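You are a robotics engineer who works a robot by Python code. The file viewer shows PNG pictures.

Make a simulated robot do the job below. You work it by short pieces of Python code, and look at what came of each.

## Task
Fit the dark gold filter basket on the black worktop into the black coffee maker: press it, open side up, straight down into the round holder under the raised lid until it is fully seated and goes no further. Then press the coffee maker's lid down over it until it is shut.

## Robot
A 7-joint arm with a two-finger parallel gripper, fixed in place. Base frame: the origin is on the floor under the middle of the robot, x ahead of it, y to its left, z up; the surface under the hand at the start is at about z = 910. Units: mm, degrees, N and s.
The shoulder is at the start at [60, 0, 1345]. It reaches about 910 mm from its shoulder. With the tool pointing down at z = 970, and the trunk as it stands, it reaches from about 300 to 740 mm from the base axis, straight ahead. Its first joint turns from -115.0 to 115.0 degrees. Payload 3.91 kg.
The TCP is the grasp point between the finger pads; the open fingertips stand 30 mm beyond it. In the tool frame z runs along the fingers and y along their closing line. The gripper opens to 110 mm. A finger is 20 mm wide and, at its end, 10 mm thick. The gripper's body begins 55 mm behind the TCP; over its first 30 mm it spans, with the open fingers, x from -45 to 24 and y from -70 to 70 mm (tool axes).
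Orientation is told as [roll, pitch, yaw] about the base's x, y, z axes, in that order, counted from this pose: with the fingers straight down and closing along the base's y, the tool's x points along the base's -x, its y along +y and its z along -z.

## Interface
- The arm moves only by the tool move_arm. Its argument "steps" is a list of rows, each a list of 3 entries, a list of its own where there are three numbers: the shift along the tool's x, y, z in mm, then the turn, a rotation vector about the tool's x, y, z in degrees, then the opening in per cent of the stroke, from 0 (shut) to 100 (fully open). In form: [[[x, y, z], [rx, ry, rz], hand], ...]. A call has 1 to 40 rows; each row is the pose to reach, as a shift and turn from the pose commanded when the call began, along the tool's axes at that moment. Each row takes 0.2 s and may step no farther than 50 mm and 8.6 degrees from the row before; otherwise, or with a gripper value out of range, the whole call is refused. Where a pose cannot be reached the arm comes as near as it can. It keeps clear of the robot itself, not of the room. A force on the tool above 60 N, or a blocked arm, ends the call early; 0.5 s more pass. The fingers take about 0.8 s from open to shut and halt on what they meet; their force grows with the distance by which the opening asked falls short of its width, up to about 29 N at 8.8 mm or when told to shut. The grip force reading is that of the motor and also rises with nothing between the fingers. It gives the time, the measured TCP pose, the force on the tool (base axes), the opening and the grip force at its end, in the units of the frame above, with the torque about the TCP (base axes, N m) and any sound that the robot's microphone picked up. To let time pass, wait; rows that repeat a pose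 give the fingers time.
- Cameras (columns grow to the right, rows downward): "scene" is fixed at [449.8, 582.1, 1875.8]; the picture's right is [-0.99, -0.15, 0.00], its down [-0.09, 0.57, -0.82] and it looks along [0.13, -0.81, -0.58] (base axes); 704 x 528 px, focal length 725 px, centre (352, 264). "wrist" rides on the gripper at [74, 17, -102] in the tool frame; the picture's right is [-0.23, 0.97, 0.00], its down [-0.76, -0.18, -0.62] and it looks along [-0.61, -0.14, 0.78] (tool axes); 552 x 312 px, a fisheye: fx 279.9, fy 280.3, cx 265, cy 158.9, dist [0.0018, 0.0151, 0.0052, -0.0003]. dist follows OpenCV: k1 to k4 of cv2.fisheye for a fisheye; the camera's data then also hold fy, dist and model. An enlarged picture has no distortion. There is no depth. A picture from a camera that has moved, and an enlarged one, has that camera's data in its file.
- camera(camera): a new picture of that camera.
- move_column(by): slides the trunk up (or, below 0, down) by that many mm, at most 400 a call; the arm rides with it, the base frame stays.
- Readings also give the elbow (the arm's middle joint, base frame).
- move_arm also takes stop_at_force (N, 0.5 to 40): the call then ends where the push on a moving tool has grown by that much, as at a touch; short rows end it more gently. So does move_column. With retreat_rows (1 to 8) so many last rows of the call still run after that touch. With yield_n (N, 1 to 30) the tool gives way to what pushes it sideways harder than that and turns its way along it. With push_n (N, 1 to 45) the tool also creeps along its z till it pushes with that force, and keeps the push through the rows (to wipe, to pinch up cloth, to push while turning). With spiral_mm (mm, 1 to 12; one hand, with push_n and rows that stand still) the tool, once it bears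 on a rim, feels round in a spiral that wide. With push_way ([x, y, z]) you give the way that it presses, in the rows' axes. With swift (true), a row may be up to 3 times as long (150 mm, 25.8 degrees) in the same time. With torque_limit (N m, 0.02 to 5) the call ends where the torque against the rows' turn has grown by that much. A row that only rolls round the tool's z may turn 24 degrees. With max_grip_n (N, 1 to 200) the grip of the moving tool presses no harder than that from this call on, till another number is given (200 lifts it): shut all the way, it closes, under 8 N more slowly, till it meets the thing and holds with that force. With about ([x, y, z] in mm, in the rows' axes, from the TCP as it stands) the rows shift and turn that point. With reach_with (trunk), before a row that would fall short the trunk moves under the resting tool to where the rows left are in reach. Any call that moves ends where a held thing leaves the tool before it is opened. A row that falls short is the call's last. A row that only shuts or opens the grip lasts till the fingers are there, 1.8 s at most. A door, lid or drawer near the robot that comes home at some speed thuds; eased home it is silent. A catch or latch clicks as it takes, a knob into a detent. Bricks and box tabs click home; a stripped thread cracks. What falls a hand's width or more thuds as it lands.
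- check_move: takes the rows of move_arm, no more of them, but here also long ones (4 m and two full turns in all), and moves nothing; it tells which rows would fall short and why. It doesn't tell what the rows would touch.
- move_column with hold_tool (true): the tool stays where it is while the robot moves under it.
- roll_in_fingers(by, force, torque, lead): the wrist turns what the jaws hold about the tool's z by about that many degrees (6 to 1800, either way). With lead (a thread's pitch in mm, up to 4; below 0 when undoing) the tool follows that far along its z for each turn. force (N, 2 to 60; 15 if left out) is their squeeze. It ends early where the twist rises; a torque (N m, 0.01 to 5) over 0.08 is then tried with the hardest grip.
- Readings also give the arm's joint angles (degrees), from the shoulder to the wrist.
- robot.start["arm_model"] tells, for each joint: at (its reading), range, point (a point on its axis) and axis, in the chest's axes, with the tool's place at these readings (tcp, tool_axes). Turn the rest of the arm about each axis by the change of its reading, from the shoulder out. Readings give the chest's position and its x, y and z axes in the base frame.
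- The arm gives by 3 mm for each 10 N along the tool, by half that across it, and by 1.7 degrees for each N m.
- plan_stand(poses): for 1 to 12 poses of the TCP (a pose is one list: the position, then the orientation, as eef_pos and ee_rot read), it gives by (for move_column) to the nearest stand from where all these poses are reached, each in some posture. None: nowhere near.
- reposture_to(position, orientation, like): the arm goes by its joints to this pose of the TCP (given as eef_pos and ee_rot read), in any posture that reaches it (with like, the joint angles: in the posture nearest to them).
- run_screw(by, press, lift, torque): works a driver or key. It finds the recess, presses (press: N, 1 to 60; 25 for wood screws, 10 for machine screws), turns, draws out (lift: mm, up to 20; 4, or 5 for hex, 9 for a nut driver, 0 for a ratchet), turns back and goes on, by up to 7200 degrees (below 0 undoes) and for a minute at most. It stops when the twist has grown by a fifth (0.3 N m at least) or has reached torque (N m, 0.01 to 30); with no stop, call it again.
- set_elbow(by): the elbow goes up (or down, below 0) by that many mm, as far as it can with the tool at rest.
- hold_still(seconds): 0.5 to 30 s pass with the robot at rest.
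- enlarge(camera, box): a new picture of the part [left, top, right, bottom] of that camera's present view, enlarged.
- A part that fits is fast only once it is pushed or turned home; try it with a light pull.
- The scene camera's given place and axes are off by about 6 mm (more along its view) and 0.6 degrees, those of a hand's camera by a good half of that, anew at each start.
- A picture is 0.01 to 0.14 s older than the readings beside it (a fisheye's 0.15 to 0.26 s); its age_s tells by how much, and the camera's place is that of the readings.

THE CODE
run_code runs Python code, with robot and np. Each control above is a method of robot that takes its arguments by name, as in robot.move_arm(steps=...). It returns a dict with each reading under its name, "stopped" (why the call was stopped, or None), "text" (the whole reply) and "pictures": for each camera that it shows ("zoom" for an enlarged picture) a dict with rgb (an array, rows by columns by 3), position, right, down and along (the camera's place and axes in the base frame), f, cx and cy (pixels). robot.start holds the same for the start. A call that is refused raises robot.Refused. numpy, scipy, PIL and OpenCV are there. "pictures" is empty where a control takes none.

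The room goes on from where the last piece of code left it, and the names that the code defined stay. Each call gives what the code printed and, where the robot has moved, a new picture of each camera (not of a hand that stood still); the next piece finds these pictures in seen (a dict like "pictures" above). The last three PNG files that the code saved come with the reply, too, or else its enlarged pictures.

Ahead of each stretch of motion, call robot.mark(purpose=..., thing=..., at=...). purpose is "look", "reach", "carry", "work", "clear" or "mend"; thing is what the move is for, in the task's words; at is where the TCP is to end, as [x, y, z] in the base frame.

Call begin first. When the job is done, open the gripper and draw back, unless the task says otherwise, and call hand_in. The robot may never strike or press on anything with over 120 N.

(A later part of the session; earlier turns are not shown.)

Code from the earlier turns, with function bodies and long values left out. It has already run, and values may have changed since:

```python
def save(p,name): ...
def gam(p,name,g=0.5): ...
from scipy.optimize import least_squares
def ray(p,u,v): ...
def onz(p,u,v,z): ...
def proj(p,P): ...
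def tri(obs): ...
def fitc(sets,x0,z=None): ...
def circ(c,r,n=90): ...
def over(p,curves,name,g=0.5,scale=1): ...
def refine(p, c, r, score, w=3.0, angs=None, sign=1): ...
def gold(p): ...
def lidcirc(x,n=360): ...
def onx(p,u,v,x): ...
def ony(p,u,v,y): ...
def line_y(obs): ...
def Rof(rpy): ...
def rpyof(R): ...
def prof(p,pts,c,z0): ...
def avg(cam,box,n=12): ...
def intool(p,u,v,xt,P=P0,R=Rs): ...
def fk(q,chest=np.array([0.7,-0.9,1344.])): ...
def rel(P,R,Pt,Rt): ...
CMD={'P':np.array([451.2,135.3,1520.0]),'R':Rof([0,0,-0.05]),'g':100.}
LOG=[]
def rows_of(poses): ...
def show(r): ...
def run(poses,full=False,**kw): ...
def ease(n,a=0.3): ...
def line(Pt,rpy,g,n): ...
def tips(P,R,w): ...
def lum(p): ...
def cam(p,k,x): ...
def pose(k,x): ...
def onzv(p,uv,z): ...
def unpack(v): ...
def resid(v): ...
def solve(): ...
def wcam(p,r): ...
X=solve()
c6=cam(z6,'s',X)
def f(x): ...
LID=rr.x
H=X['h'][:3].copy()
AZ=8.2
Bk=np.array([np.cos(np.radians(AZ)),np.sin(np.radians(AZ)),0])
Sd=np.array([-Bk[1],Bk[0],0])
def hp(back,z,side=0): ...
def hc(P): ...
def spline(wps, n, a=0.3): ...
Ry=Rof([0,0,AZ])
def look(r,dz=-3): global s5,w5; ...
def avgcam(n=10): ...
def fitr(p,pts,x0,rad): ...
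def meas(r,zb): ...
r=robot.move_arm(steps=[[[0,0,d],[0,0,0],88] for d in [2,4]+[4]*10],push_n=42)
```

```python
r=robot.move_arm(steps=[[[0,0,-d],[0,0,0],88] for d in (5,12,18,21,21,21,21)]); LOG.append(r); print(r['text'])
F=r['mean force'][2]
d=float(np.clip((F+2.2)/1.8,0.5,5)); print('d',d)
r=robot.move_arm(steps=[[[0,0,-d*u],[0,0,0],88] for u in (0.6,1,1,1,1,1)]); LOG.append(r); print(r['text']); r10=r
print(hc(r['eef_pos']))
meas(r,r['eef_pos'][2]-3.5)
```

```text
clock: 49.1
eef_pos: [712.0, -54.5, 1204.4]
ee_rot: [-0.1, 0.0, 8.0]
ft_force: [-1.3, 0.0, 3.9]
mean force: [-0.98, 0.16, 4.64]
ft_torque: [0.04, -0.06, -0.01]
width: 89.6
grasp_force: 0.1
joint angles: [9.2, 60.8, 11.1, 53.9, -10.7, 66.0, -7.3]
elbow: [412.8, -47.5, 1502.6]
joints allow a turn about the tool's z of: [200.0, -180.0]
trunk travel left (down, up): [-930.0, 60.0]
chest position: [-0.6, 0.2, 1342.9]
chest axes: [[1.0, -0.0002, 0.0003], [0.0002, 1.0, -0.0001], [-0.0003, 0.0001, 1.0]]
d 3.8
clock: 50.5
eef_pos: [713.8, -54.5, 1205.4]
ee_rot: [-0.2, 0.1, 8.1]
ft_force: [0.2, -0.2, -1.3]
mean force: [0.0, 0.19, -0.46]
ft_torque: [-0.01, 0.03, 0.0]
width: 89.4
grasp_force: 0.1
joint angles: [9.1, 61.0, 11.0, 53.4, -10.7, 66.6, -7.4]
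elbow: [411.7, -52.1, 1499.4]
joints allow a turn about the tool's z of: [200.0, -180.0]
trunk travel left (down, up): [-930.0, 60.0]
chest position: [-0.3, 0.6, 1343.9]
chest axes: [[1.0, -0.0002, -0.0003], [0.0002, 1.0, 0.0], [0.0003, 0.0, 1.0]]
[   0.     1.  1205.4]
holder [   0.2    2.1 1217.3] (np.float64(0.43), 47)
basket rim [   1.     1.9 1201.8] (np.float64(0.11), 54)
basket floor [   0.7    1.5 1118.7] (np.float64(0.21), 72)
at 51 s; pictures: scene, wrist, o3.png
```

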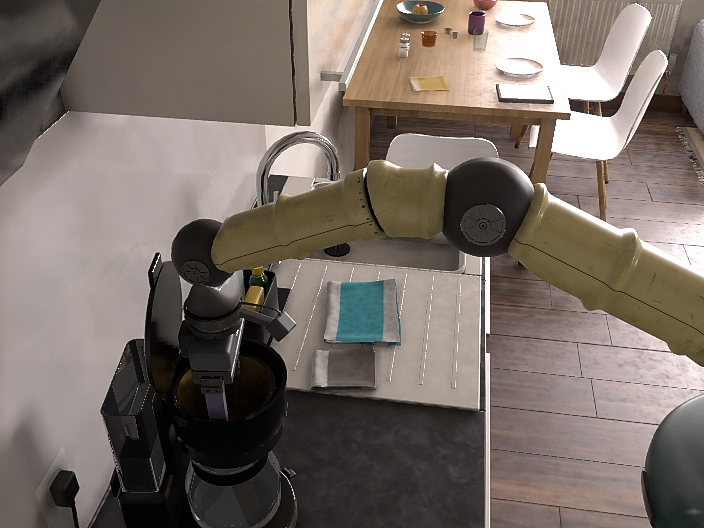

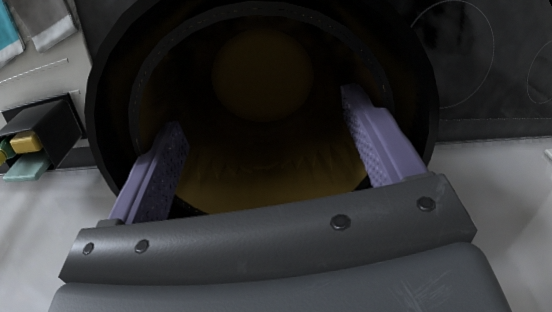

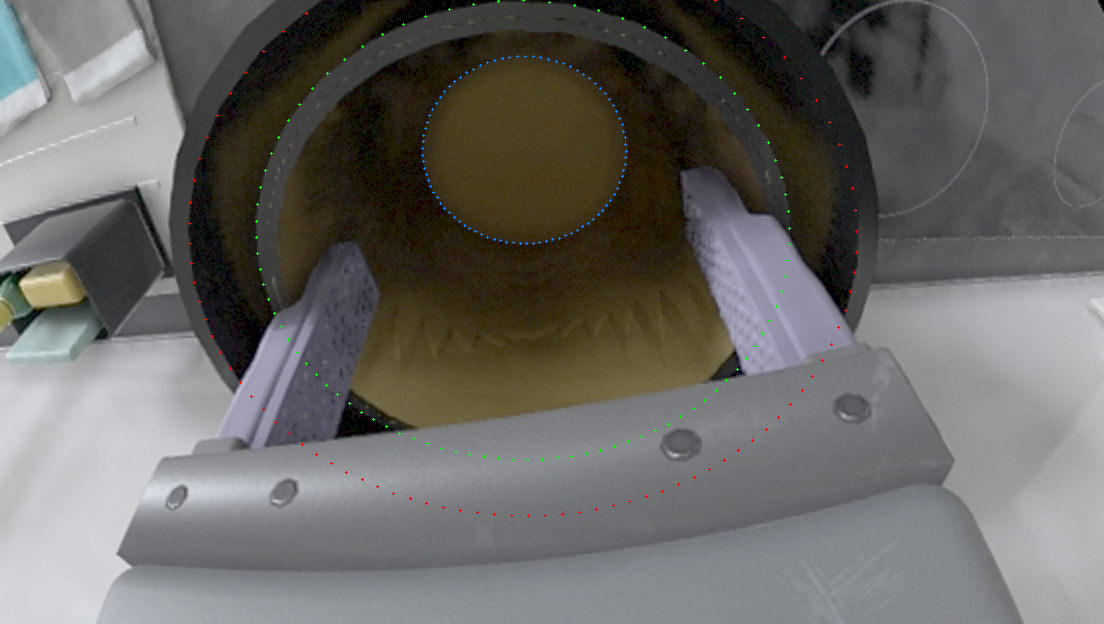

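```python
H0=H.copy(); H=H+1.8*Sd-0.3*Bk
CMD.update(P=hp(0.4,1205,-0.2),R=Ry,g=88)
robot.mark(purpose='mend',thing='dark gold filter basket',at=list(map(float,hp(-3,1320).round())))
up=[(-2,1208),(-5,1214),(-6.4,1221),(-6.8,1230),(-7.2,1244),(-7.5,1262),(-7.5,1281),(-7.2,1298),(-6.3,1310),(-4.8,1317),(-3.5,1320),(-3.5,1320),(-3.5,1320)]
r=run([(hp(o,z),Ry,88) for o,z in up]); r11=r
print(hc(r['eef_pos']))
s6=cam(robot.enlarge(camera='scene',box=[120,240,310,420])['pictures']['zoom'],'s',X)
over(s6,[circ(CMD['P']+[0,0,-3.5],60),circ(H0,75.2),lidcirc(LID,90)],'o1.png',scale=2)
```

```text
clock: 53.6
eef_pos: [710.0, -54.5, 1319.2]
ee_rot: [-0.2, 0.1, 8.1]
ft_force: [0.0, 0.5, -1.0]
mean force: [-0.49, 0.36, -0.3]
ft_torque: [0.01, -0.02, -0.02]
width: 89.3
grasp_force: 0.1
joint angles: [8.7, 54.8, 11.3, 45.1, -9.5, 80.8, -8.6]
elbow: [395.4, -43.6, 1539.1]
joints allow a turn about the tool's z of: [200.0, -180.0]
trunk travel left (down, up): [-930.0, 60.0]
chest position: [-0.3, 0.6, 1343.9]
chest axes: [[1.0, -0.0002, -0.0002], [0.0002, 1.0, 0.0], [0.0002, 0.0, 1.0]]
[  -3.5   -0.3 1319.2]
at 54 s; pictures: scene, wrist, o1.png
```

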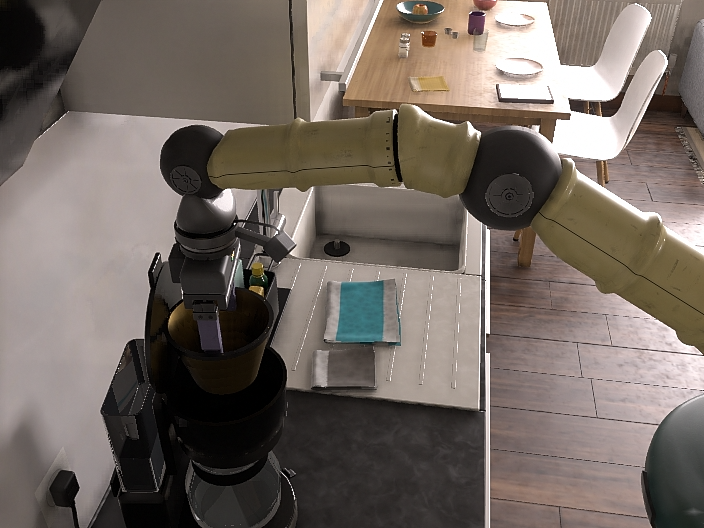

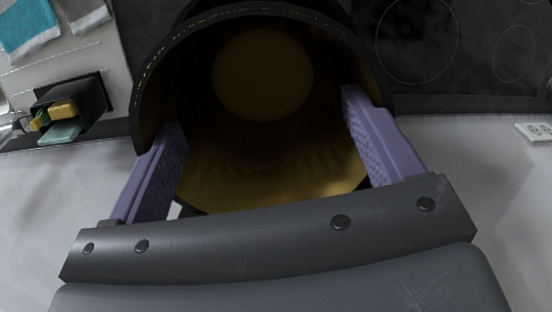

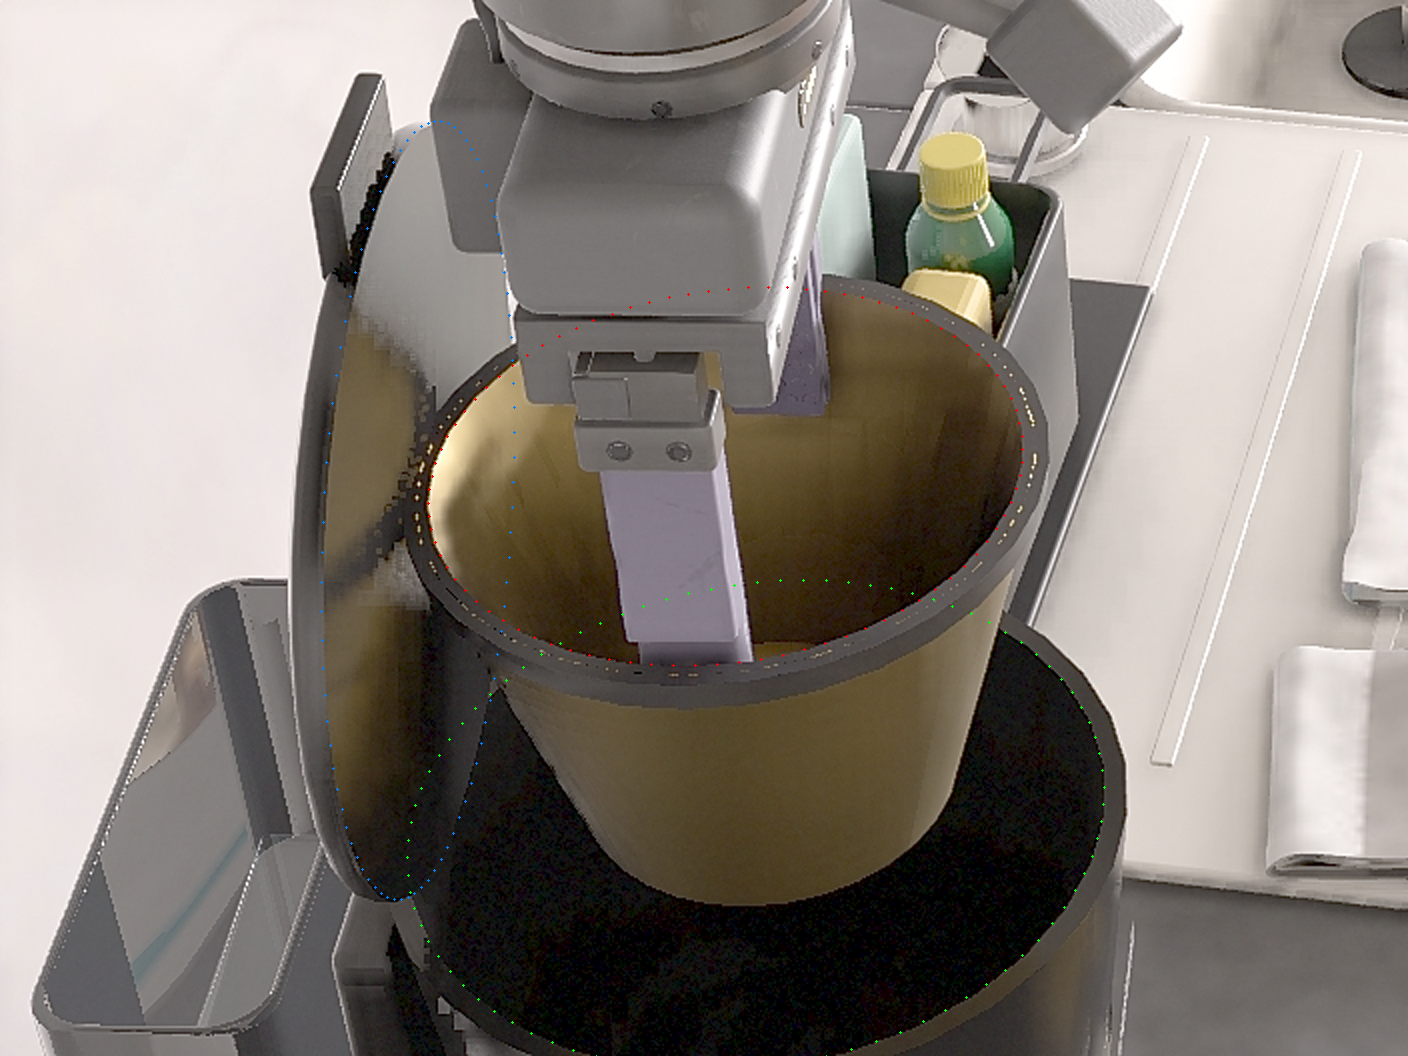

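```python
robot.mark(purpose='work',thing='dark gold filter basket',at=list(map(float,hp(0,1204).round())))
dn=[(-2.9,1317),(-2.5,1312),(-2.3,1305),(-2.1,1297),(-1.9,1289),(-1.7,1281),(-1.5,1273),(-1.3,1265),(-1.1,1257),(-0.9,1249),(-0.8,1242),(-0.7,1237),(-0.7,1235),(-0.7,1235),(-0.7,1235)]
r=run([(hp(o,z),Ry,88) for o,z in dn]); print(hc(r['eef_pos']))
if r['stopped'] is None and np.linalg.norm(r['mean force'])<2.5:
    dn=[(-0.6,1232),(-0.5,1227),(-0.2,1222),(0,1217),(0,1212),(0,1208),(0,1208),(0,1208)]
    r=run([(hp(o,z),Ry,88) for o,z in dn]); print(hc(r['eef_pos']))
    meas(r,r['eef_pos'][2]-3.5)
s6=cam(robot.enlarge(camera='scene',box=[120,240,310,420])['pictures']['zoom'],'s',X)
over(s6,[circ(CMD['P']+[0,0,-3.5],60),circ(H0,75.2),lidcirc(LID,90)],'o1.png',scale=2)
```

```text
clock: 57.1
eef_pos: [712.5, -52.3, 1235.6]
ee_rot: [-0.2, 0.1, 8.1]
ft_force: [0.0, 0.0, -0.3]
mean force: [-0.16, -0.34, -0.37]
ft_torque: [0.02, -0.01, 0.01]
width: 89.3
grasp_force: 0.1
joint angles: [8.9, 58.6, 10.5, 52.9, -9.8, 69.4, -7.8]
elbow: [409.5, -47.0, 1516.2]
joints allow a turn about the tool's z of: [200.0, -180.0]
trunk travel left (down, up): [-930.0, 60.0]
chest position: [-0.3, 0.6, 1343.9]
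chest axes: [[1.0, -0.0002, -0.0003], [0.0002, 1.0, 0.0], [0.0003, 0.0, 1.0]]
[  -0.7    1.5 1235.6]
clock: 58.9
eef_pos: [711.2, -53.4, 1207.4]
ee_rot: [-0.2, 0.1, 8.1]
ft_force: [-0.3, 0.8, -0.1]
mean force: [0.3, -0.2, -0.27]
ft_torque: [-0.01, 0.0, 0.0]
width: 89.3
grasp_force: 0.0
joint angles: [8.9, 60.3, 10.3, 54.4, -9.9, 66.2, -7.6]
elbow: [410.3, -46.4, 1506.5]
joints allow a turn about the tool's z of: [200.0, -180.0]
trunk travel left (down, up): [-930.0, 60.0]
chest position: [-0.3, 0.7, 1343.9]
chest axes: [[1.0, -0.0002, -0.0003], [0.0002, 1.0, 0.0], [0.0003, 0.0, 1.0]]
[  -2.1    0.6 1207.4]
holder [  -1.    -0.4 1217.6] (np.float64(0.27), 39)
basket rim [  -1.4   -0.3 1204.2] (np.float64(0.09), 53)
basket floor [  -1.4   -0.8 1121.1] (np.float64(0.15), 72)
at 60 s; pictures: scene, wrist, o3.png, o1.png
```

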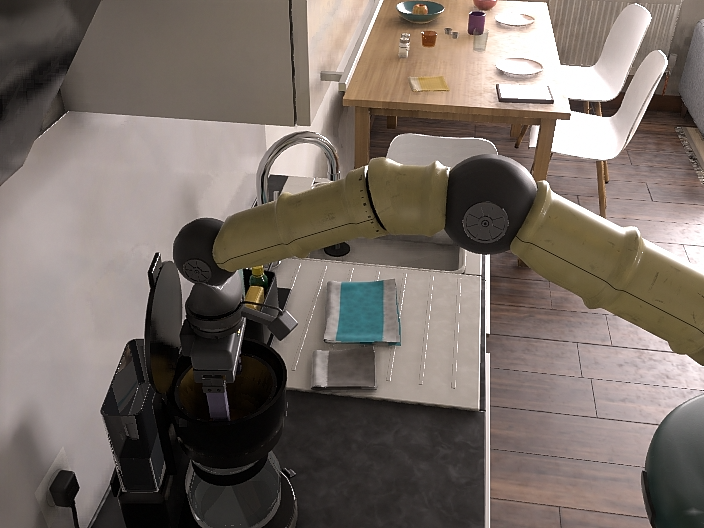

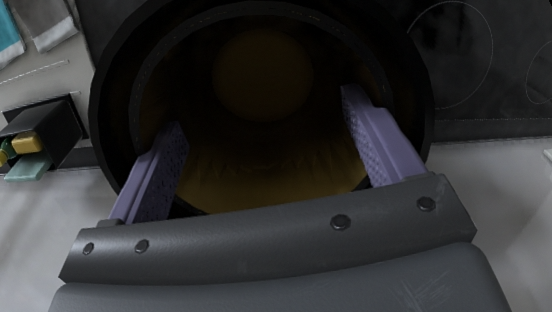

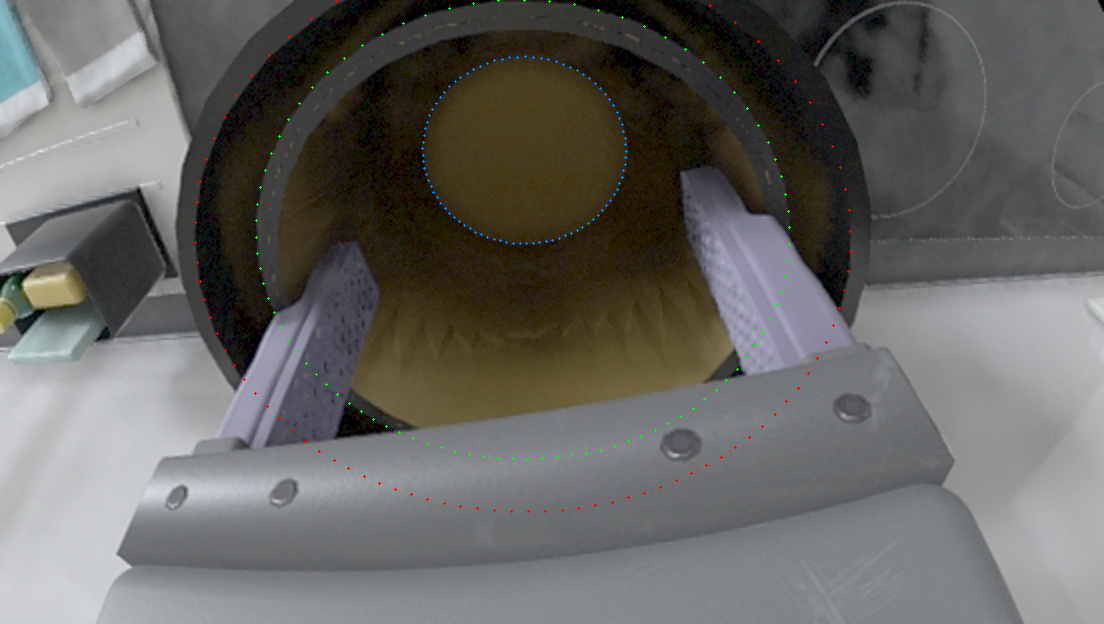

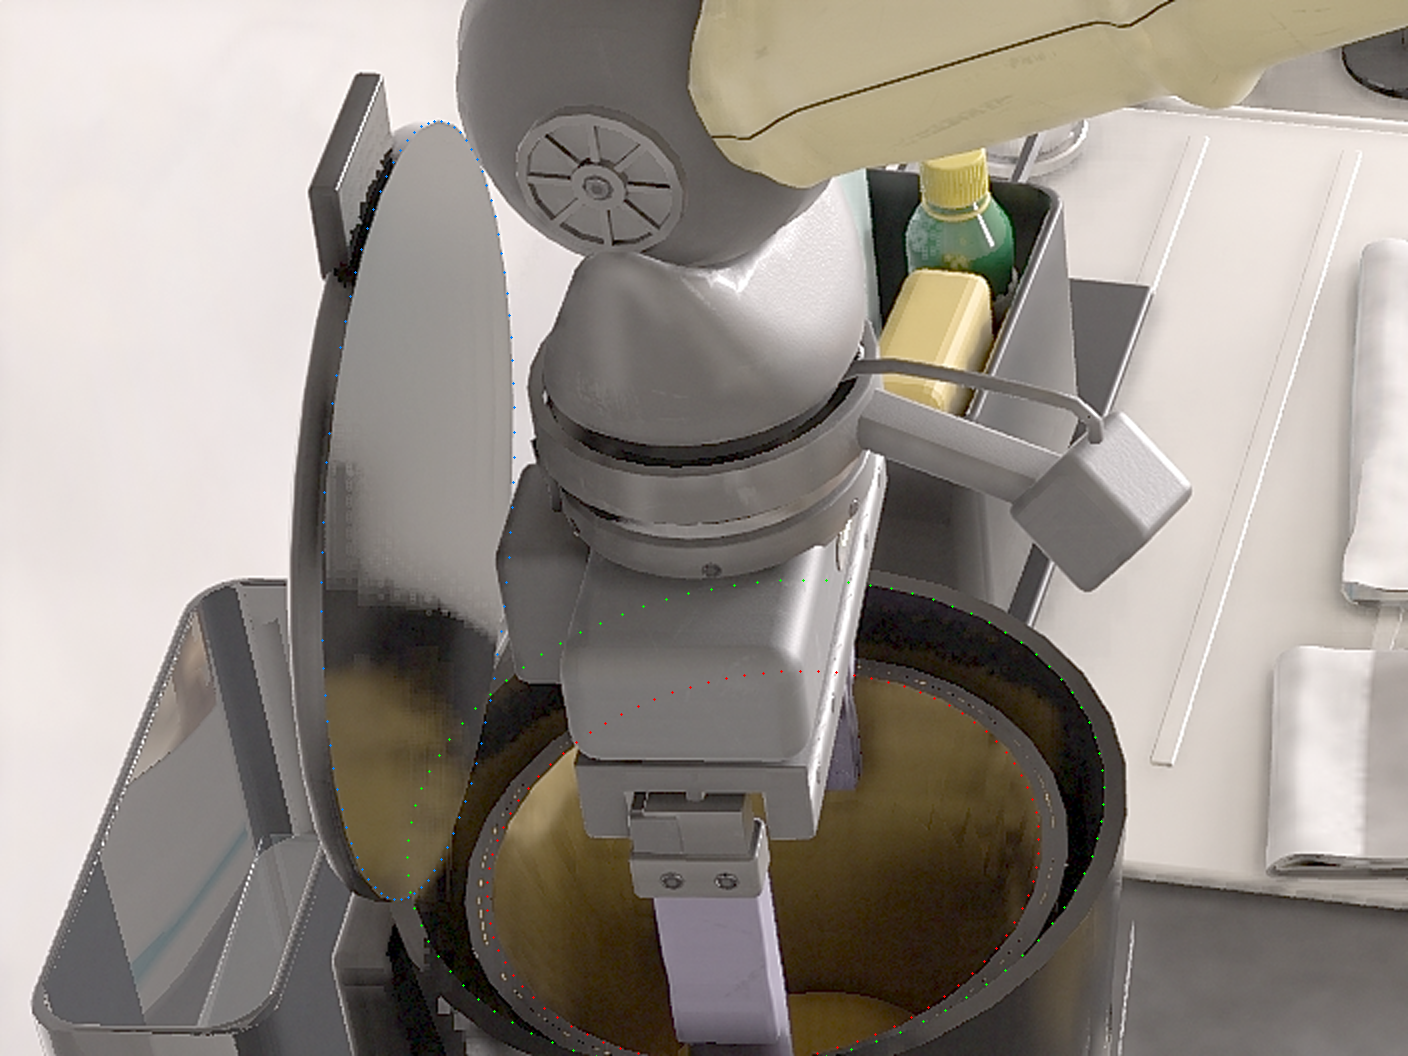

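```python
dn=[1206,1203,1199,1195,1191,1188,1188,1188,1188,1188]
r=run([(hp(0.3,z),Ry,88) for z in dn]); print(hc(r['eef_pos']))
meas(r,r['eef_pos'][2]-3.5)
def sym(pn,pf):
    def f(x): return np.r_[proj(c6,H0*[1,1,0]+x[0]*Bk+x[1]*Sd+[0,0,x[2]])[0]-np.array(pn)/2,proj(c6,H0*[1,1,0]+x[0]*Bk-x[1]*Sd+[0,0,x[2]])[0]-np.array(pf)/2]
    rr=least_squares(f,[65,20,1400]); return rr.x.round(1),rr.fun.round(1)
print(sym((631,190),(680,72)),sym((658,196),(704,74)))
def onside(p,u,v,sd):
    d=ray(p,u,v);o=p['position'];t=(sd-(o-H0)@Sd)/(d@Sd);Q=o+t*d;return np.array([(Q-H0)@Bk,sd,Q[2]]).round(1)
print(onside(c6,647/2,275/2,24),onside(c6,668/2,262/2,24),onside(c6,620/2,730/2,80),onside(c6,650/2,730/2,80))
```

```text
clock: 63.7
eef_pos: [711.6, -52.8, 1205.1]
ee_rot: [-0.1, -0.4, 7.8]
ft_force: [0.0, -0.4, 27.3]
mean force: [0.3, -0.28, 27.37]
ft_torque: [0.02, 0.09, 0.01]
width: 89.6
grasp_force: 0.1
joint angles: [8.8, 60.8, 10.2, 54.1, -9.9, 65.5, -7.6]
elbow: [416.6, -46.5, 1499.6]
joints allow a turn about the tool's z of: [200.0, -180.0]
trunk travel left (down, up): [-930.0, 60.0]
chest position: [-2.1, -0.8, 1343.9]
chest axes: [[1.0, -0.0002, 0.0022], [0.0002, 1.0, -0.0002], [-0.0022, 0.0002, 1.0]]
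[  -1.6    1.2 1205.1]
holder [  -0.7    0.3 1218.3] (np.float64(0.54), 37)
basket rim [  -1.2   -2.1 1198.5] (np.float64(0.38), 39)
basket floor [  -2.2    0.2 1119.2] (np.float64(0.14), 72)
(array([  64.6,   19.8, 1398.8]), array([ 0.3,  0.1, -0.3, -0.1])) (array([  59.7,   20.3, 1397.9]), array([-0.5, -0.2,  0.5,  0.2]))
[  63.4   24.  1381.8] [  58.9   24.  1385. ] [  65.8   80.  1315.9] [  60.1   80.  1315.9]
at 64 s; pictures: scene, wrist, o3.png
```

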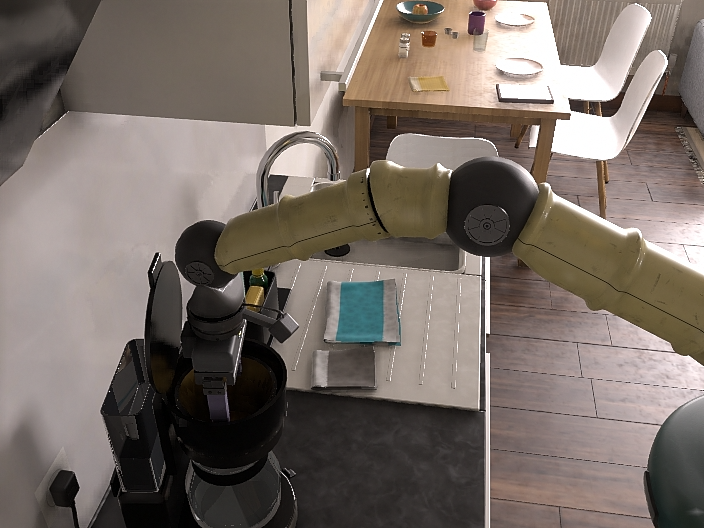

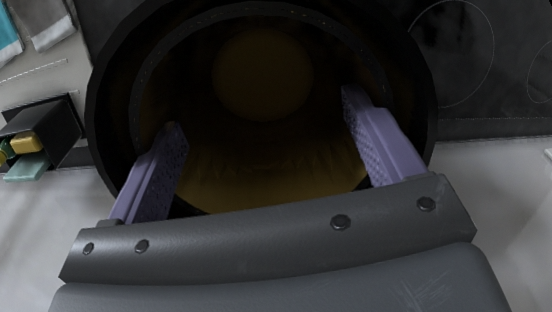

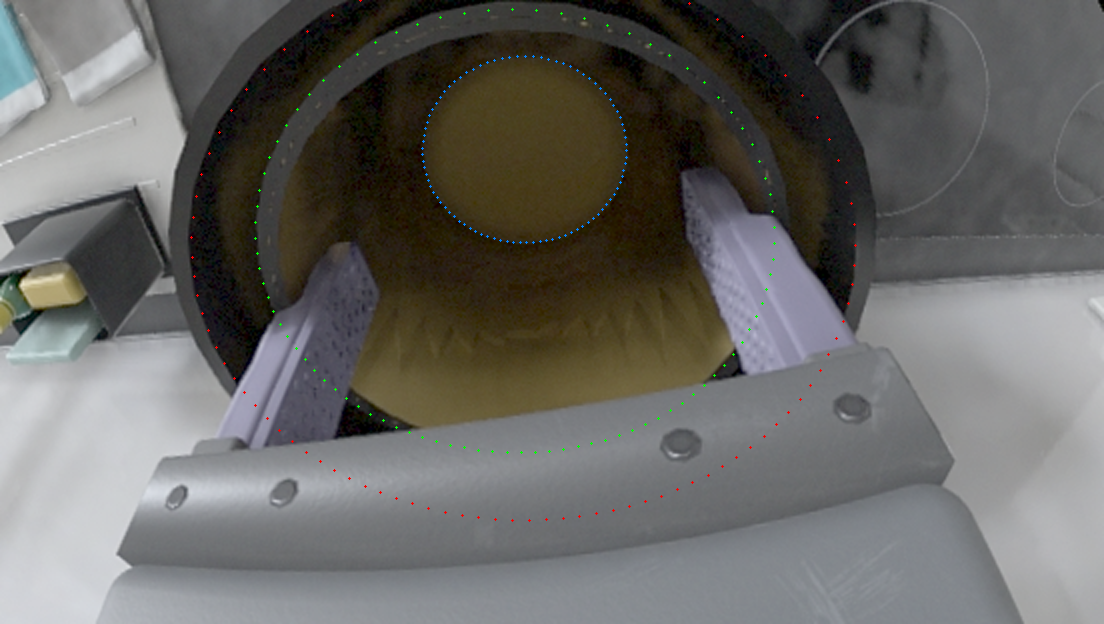

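```python
robot.mark(purpose='clear',thing='dark gold filter basket',at=list(map(float,hp(0,1203).round())))
r=run([(hp(0.3,z),Ry,g) for z,g in [(1193,88),(1199,88),(1202.5,88),(1202.5,76),(1202.5,66)]])
T=lambda ph:[0,-ph,AZ]
ps=spline([(hp(-3,1250),T(0),55),(hp(-8,1310),T(10),35),(hp(0,1380),T(25),15),(hp(25,1432),T(36),12),(hp(55,1448),T(38),12),(hp(80,1432),T(34),12),(hp(85,1402),T(30),12)],18,0.35)
print(Rof(T(30))[:,2])
ck=robot.check_move(steps=rows_of(ps))['text'];print(ck)
if ck.startswith('every row'):
    robot.mark(purpose='reach',thing="coffee maker's lid",at=list(map(float,hp(85,1402).round())))
    r=run(ps); print(hc(r['eef_pos']))
s6=cam(robot.enlarge(camera='scene',box=[100,190,260,330])['pictures']['zoom'],'s',X)
over(s6,[lidcirc(LID,90)],'o1.png',scale=2)
s7=cam(robot.enlarge(camera='scene',box=[140,320,310,450])['pictures']['zoom'],'s',X)
over(s7,[circ([H0[0],H0[1],1201],60),circ(H0,75.2)],'o2.png',scale=2)
```

```text
clock: 65.6
eef_pos: [713.3, -53.7, 1203.3]
ee_rot: [-0.1, 0.0, 8.0]
ft_force: [0.4, -0.2, -0.6]
mean force: [0.04, 0.1, 0.83]
ft_torque: [-0.03, 0.0, 0.03]
width: 71.8
grasp_force: 0.1
joint angles: [8.9, 60.6, 10.2, 54.5, -9.8, 65.6, -7.8]
elbow: [415.1, -49.3, 1500.9]
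joints allow a turn about the tool's z of: [200.0, -180.0]
trunk travel left (down, up): [-930.0, 60.0]
chest position: [0.9, -0.8, 1344.0]
chest axes: [[1.0, -0.0002, -0.0002], [0.0002, 1.0, 0.0001], [0.0002, -0.0001, 1.0]]
[ 0.49488812  0.07131447 -0.8660254 ]
every row is in reach
clock: 69.6
eef_pos: [795.3, -41.1, 1401.5]
ee_rot: [0.2, -30.2, 8.2]
ft_force: [-0.9, -0.5, -0.6]
ft_torque: [-0.01, 0.01, 0.0]
width: 12.5
grasp_force: 0.2
joint angles: [10.1, 50.8, 13.9, 43.7, -5.3, 56.6, -10.4]
elbow: [376.8, -49.5, 1561.7]
joints allow a turn about the tool's z of: [200.0, -180.0]
trunk travel left (down, up): [-930.0, 60.0]
chest position: [0.8, -0.5, 1344.0]
chest axes: [[1.0, -0.0002, -0.0001], [0.0002, 1.0, -0.0001], [0.0001, 0.0001, 1.0]]
[  82.9    0.8 1401.5]
at 70 s; pictures: scene, wrist, o1.png, o2.png
```

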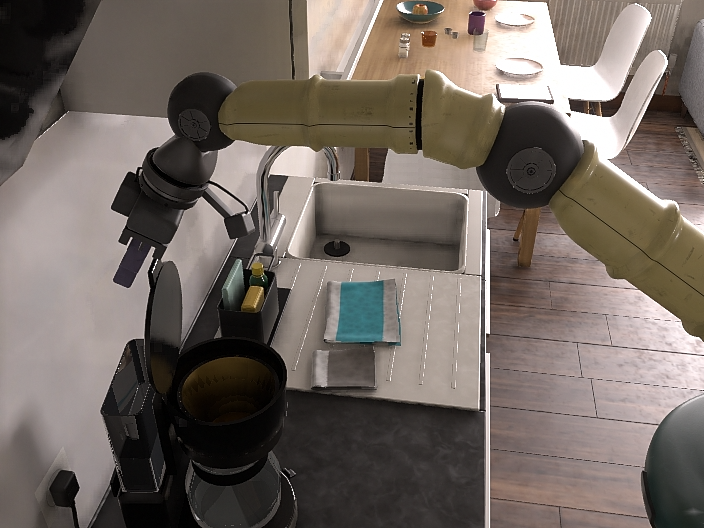

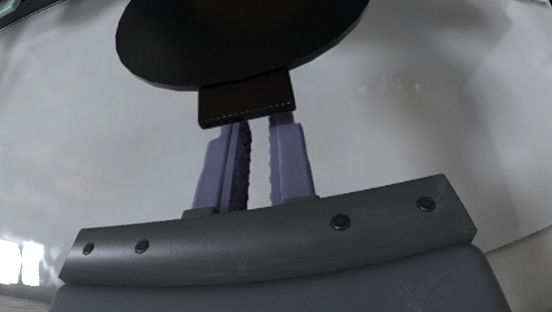

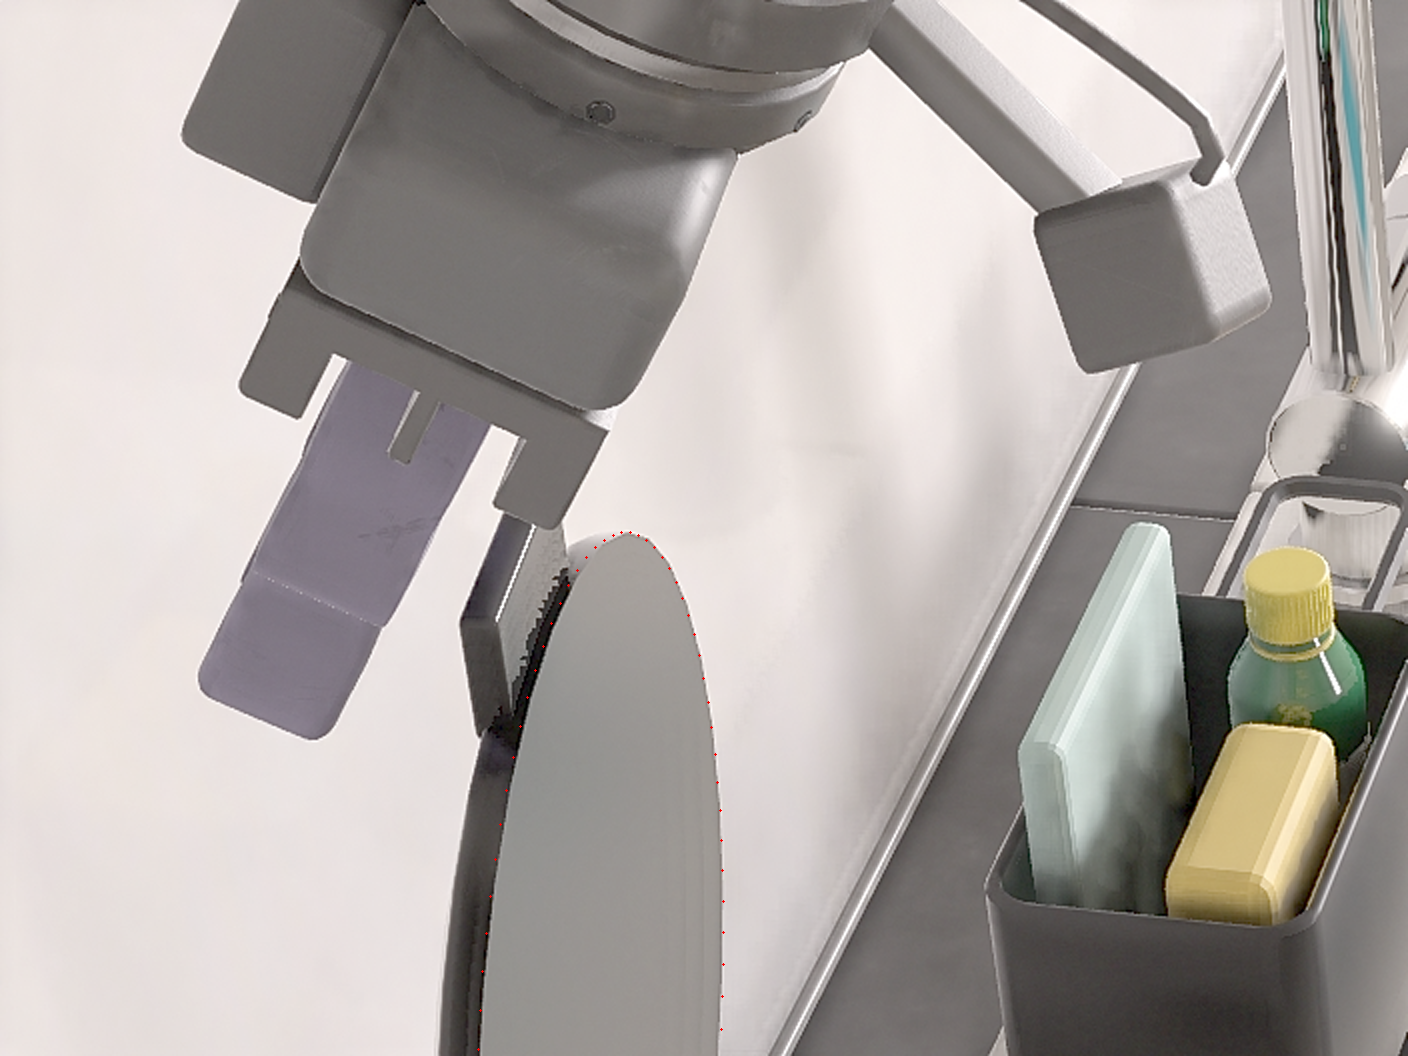

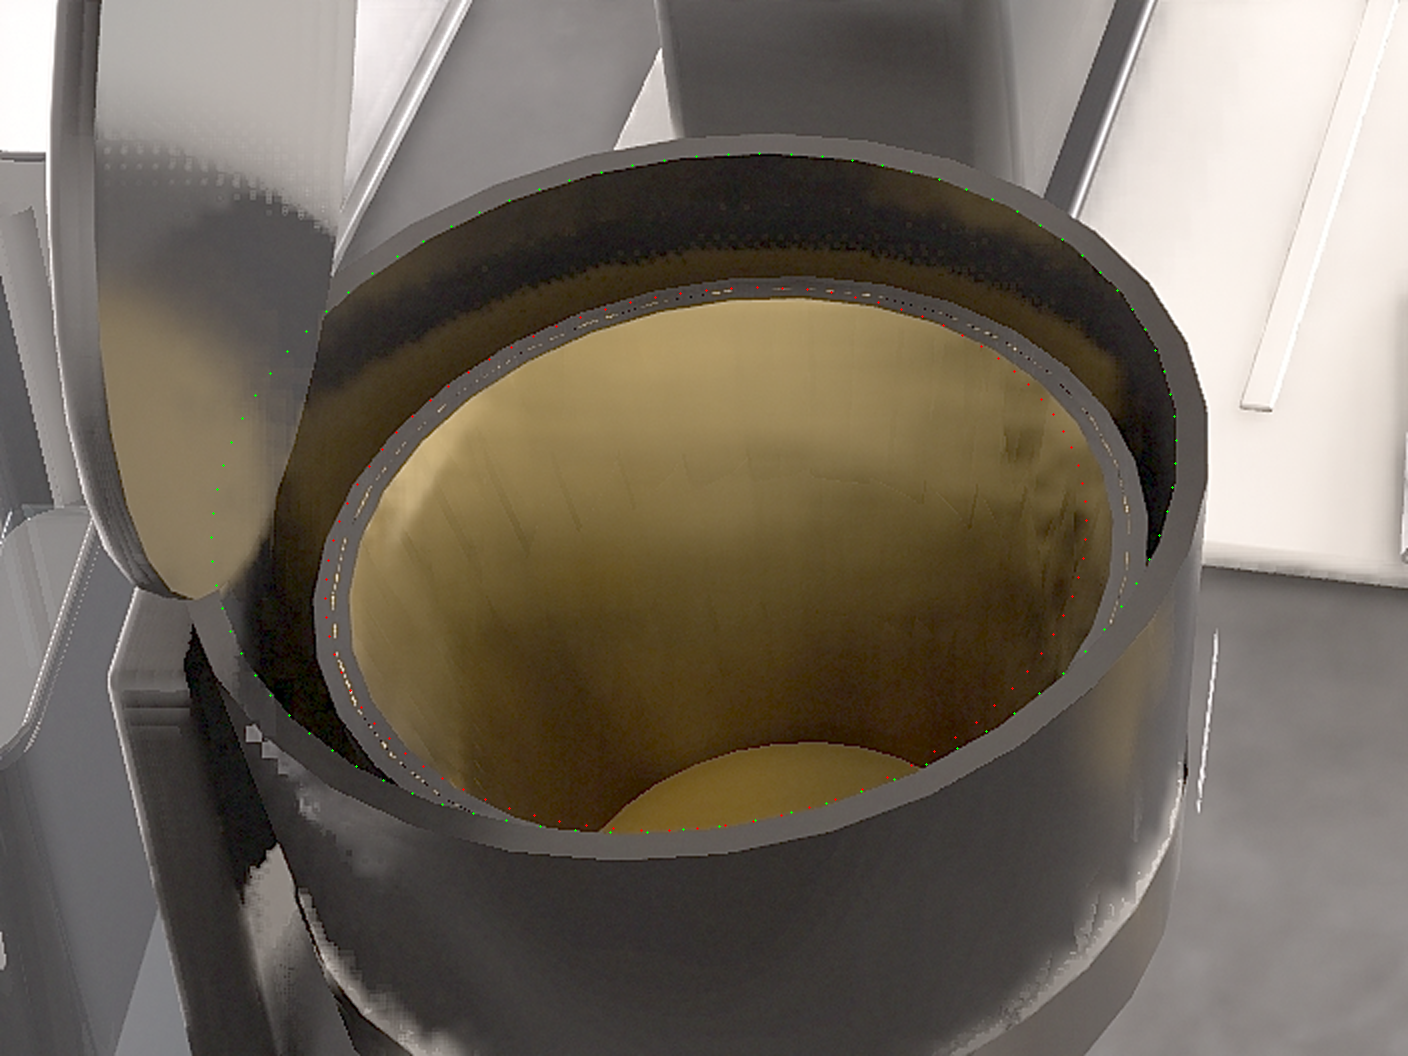

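```python
s8=cam(avg('scene',[170,345,290,435],4),'s',X)
def circ3(c,nrm,r,n=90):
    nrm=nrm/np.linalg.norm(nrm);a=np.cross([0,1,0],nrm);a/=np.linalg.norm(a);bb=np.cross(nrm,a)
    t=np.linspace(0,2*np.pi,n);return c+r*(np.outer(np.cos(t),a)+np.outer(np.sin(t),bb))
def onplane(p,uv,c,nrm):
    uv=np.array(uv,float);d=np.outer((uv[:,0]-p['cx'])/p['f'],p['right'])+np.outer((uv[:,1]-p['cy'])/p['f'],p['down'])+p['along']
    return p['position']+d*(((c-p['position'])@nrm)/(d@nrm))[:,None]
def basketpose(p,er,ef,x0,zfix=None):
    def f(x):
        c=x[:3].copy()
        if zfix: c[2]=zfix
        nrm=np.array([x[3],x[4],1]);nrm/=np.linalg.norm(nrm);cf=c-81.9*nrm
        return np.r_[np.linalg.norm(onplane(p,er,c,nrm)-c,axis=1)-60.03,np.linalg.norm(onplane(p,ef,cf,nrm)-cf,axis=1)-37.06]
    rr=least_squares(f,np.r_[x0,0,0],loss='soft_l1',f_scale=0.3,x_scale=[1,1,1,.01,.01]); 
    if zfix: rr.x[2]=zfix
    return rr.x,np.median(np.abs(rr.fun))
g0=np.array([H0[0]-4.5,H0[1]+2,1201])
er=refine(s8,g0,60,gold(s8),w=2.5,sign=-1,angs=range(-190,65,5))
ef=refine(s8,g0-[0,0,82],37,lum(s8),w=5,sign=-1,angs=range(-105,-15,5))
for zf in (None,1201,1199):
    x,m=basketpose(s8,er,ef,g0,zf);print((x[:3]-H0*[1,1,0]).round(1),np.degrees(x[3:]).round(2),m)
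x,m=basketpose(s8,er,ef,g0,1201);nrm=np.array([x[3],x[4],1])
over(s8,[circ3(x[:3],nrm,60),circ3(x[:3]-81.9*nrm,nrm,37.06),circ(H0,75.2)],'o1.png',scale=2)
# the same measure on the picture taken at the first touch
er5=refine(s5,[H0[0],H0[1],1201],60,gold(s5),w=2.5,sign=-1,angs=list(range(-190,-100,5))+list(range(0,65,5)))
print('first touch',fitc([(s5,er5)],[714,-55,1201,60],1201),H0)
print('now',fitc([(s8,er)],[714,-55,1201,60],1201))
print(robot.camera(camera='scene')['text'])
```

```text
[  -5.2    3.8 1203.3] [ 0.16 -0.19] 0.12468334501959788
[  -4.3    1.4 1201. ] [ 0.23 -0.32] 0.15695222422172606
[  -3.3   -0.8 1199. ] [ 0.35 -0.55] 0.2085511939633804
first touch (array([ 714.9,  -56.7, 1201. ,   60.1]), np.float64(0.21)) [ 713.93751835  -55.47043375 1217.39401256]
now (array([ 709.5,  -53.8, 1201. ,   60.1]), np.float64(0.15))
taken
at 70 s; pictures: o1.png
```

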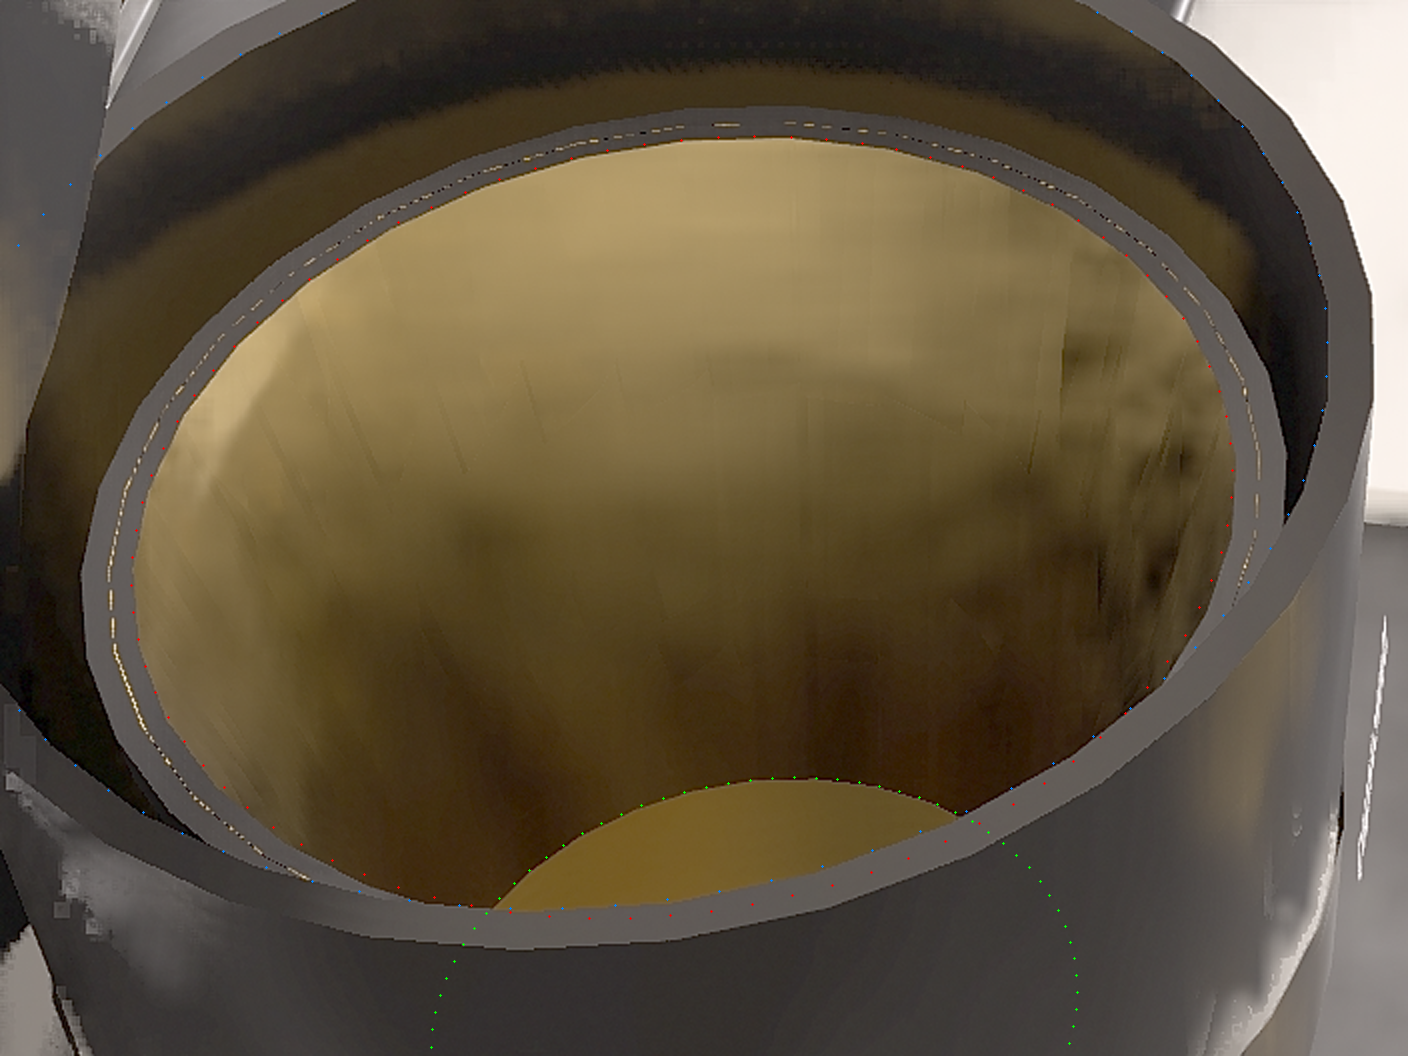

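```python
print([list(q['pictures'].keys()) for q in LOG])
import os,glob
print(sorted(os.listdir('.')))
```

```text
[[], [], [], [], [], [], [], [], [], [], [], [], [], [], [], [], [], [], []]
['.link', '.mark', '.new', '.shown', 'now.json', 'o1.png', 'o2.png', 'o3.png', 'pics', 'printed.txt', 'z1.png', 'z10.png', 'z11.png', 'z12.png', 'z13.png', 'z14.png', 'z2.png', 'z3.png', 'z4.png', 'z5.png', 'z6.png', 'z7.png', 'z8.png', 'z9.png', 'zL.png']
at 70 s; pictures: none, as the robot has not moved
```

```python
robot.mark(purpose='mend',thing='dark gold filter basket',at=list(map(float,hp(-4,1204,1).round())))
ps=spline([(hp(80,1432),T(34),12),(hp(55,1448),T(38),12),(hp(25,1432),T(36),15),(hp(0,1380),T(25),35),(hp(-7,1305,0.5),T(9),58),(hp(-4,1235,1),T(0),68)],18,0.35)
r=run(ps); print(hc(r['eef_pos'])); r12=r
def meas2(r,g,n=3):
    wa=wcam(avgcam(n),r)
    eo=refine(wa,H,75.2,lum(wa),w=3,sign=1,angs=list(range(70,140,3))+list(range(230,300,3)))
    hx=fitr(wa,eo,H,75.2)
    eo=refine(wa,hx[0],75.2,lum(wa),w=1.5,sign=1,angs=list(range(70,140,3))+list(range(230,300,3)))
    hx=fitr(wa,eo,H,75.2);print('holder',hc(hx[0]),hx[1:])
    ef=refine(wa,g-[0,0,82.5],37.1,lum(wa),w=5,sign=-1)
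    fx=fitr(wa,ef,g-[0,0,82.5],37.1);print('basket floor',hc(fx[0]),fx[1:])
    eb=refine(wa,fx[0]+[0,0.4,82.8],65.5,lum(wa),w=2,sign=-1,angs=list(range(115,275,3)))
    bx=fitr(wa,eb,g,65.5);print('basket rim',hc(bx[0]),bx[1:])
    print('rim - holder',hc(bx[0])-hc(hx[0]),'rim - tcp',hc(bx[0])-hc(r['eef_pos']))
    over(wa,[circ(hx[0],75.2),circ(bx[0],65.5),circ(fx[0],37.1)],'o3.png',scale=2)
    return hx[0],bx[0],fx[0]
m12=meas2(r,hp(-4,1201,0.5))
```

```text
clock: 73.5
eef_pos: [709.9, -53.7, 1235.3]
ee_rot: [-0.1, 0.1, 8.2]
ft_force: [0.6, 0.0, -0.8]
ft_torque: [-0.01, 0.02, 0.01]
width: 73.9
grasp_force: 0.0
joint angles: [9.2, 58.0, 11.0, 54.2, -10.1, 68.7, -7.8]
elbow: [404.2, -48.3, 1520.3]
joints allow a turn about the tool's z of: [200.0, -180.0]
trunk travel left (down, up): [-930.0, 60.0]
chest position: [1.2, -0.0, 1344.0]
chest axes: [[1.0, -0.0002, -0.0002], [0.0002, 1.0, 0.0], [0.0002, 0.0, 1.0]]
[  -3.4    0.5 1235.3]
holder [  -0.4   -0.8 1217.4] (np.float64(0.22), 44)
basket floor [  -5.1    1.2 1118.3] (np.float64(0.2), 72)
basket rim [  -4.9    1.6 1201.6] (np.float64(0.12), 44)
rim - holder [ -4.5   2.4 -15.8] rim - tcp [ -1.5   1.1 -33.7]
at 74 s; pictures: scene, wrist, o3.png
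```

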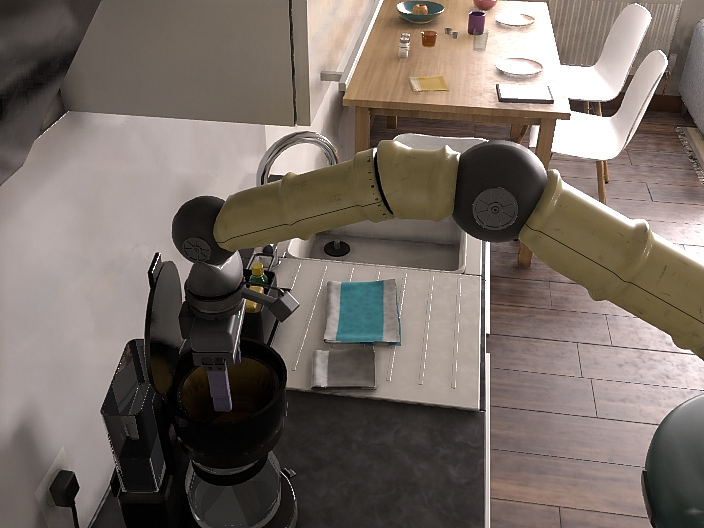

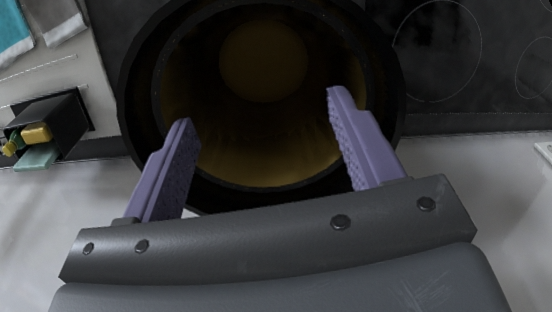

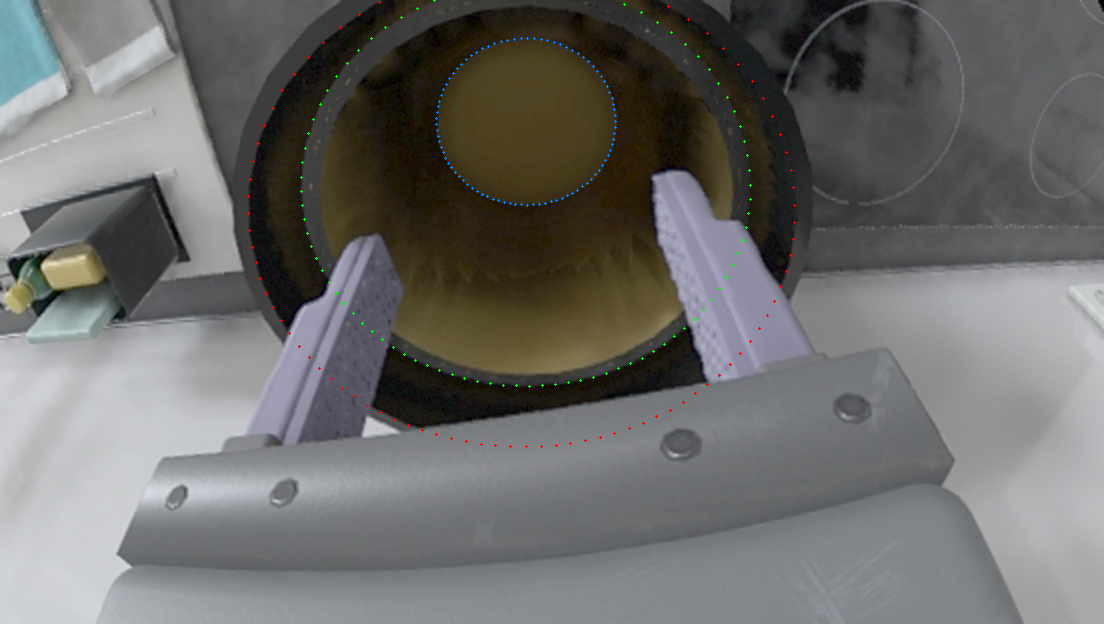

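```python
ps=line(hp(-5.8,1204.3,2.1),T(0),72,4)
ps+=[(ps[-1][0],Ry,g) for g in (78,82,86)]+[(hp(-5.8,z,2.1),Ry,86) for z in (1205.2,1206,1206,1206,1206)]
r=run(ps); print(hc(r['eef_pos']))
m13=meas2(r,hp(-5,1203,1.5),2)
```

```text
clock: 81.0
eef_pos: [706.8, -52.6, 1206.5]
ee_rot: [0.0, 0.0, 8.1]
ft_force: [-0.6, -0.4, 1.1]
mean force: [-0.01, 0.13, 1.55]
ft_torque: [-0.11, 0.04, -0.03]
width: 87.7
grasp_force: 0.0
joint angles: [9.2, 59.3, 10.7, 56.9, -10.2, 64.5, -7.5]
elbow: [409.7, -52.5, 1511.5]
joints allow a turn about the tool's z of: [200.0, -180.0]
trunk travel left (down, up): [-930.0, 60.0]
chest position: [1.0, -0.0, 1344.0]
chest axes: [[1.0, -0.0002, -0.0001], [0.0002, 1.0, 0.0], [0.0001, 0.0, 1.0]]
[  -6.4    2.1 1206.5]
holder [   1.3   -0.6 1217.6] (np.float64(0.26), 44)
basket floor [  -3.7    1.3 1117.9] (np.float64(0.11), 72)
basket rim [  -4.     1.1 1200.4] (np.float64(0.11), 53)
rim - holder [ -5.3   1.7 -17.2] rim - tcp [ 2.4 -1.  -6.1]
at 81 s; pictures: scene, wrist, o3.png
```

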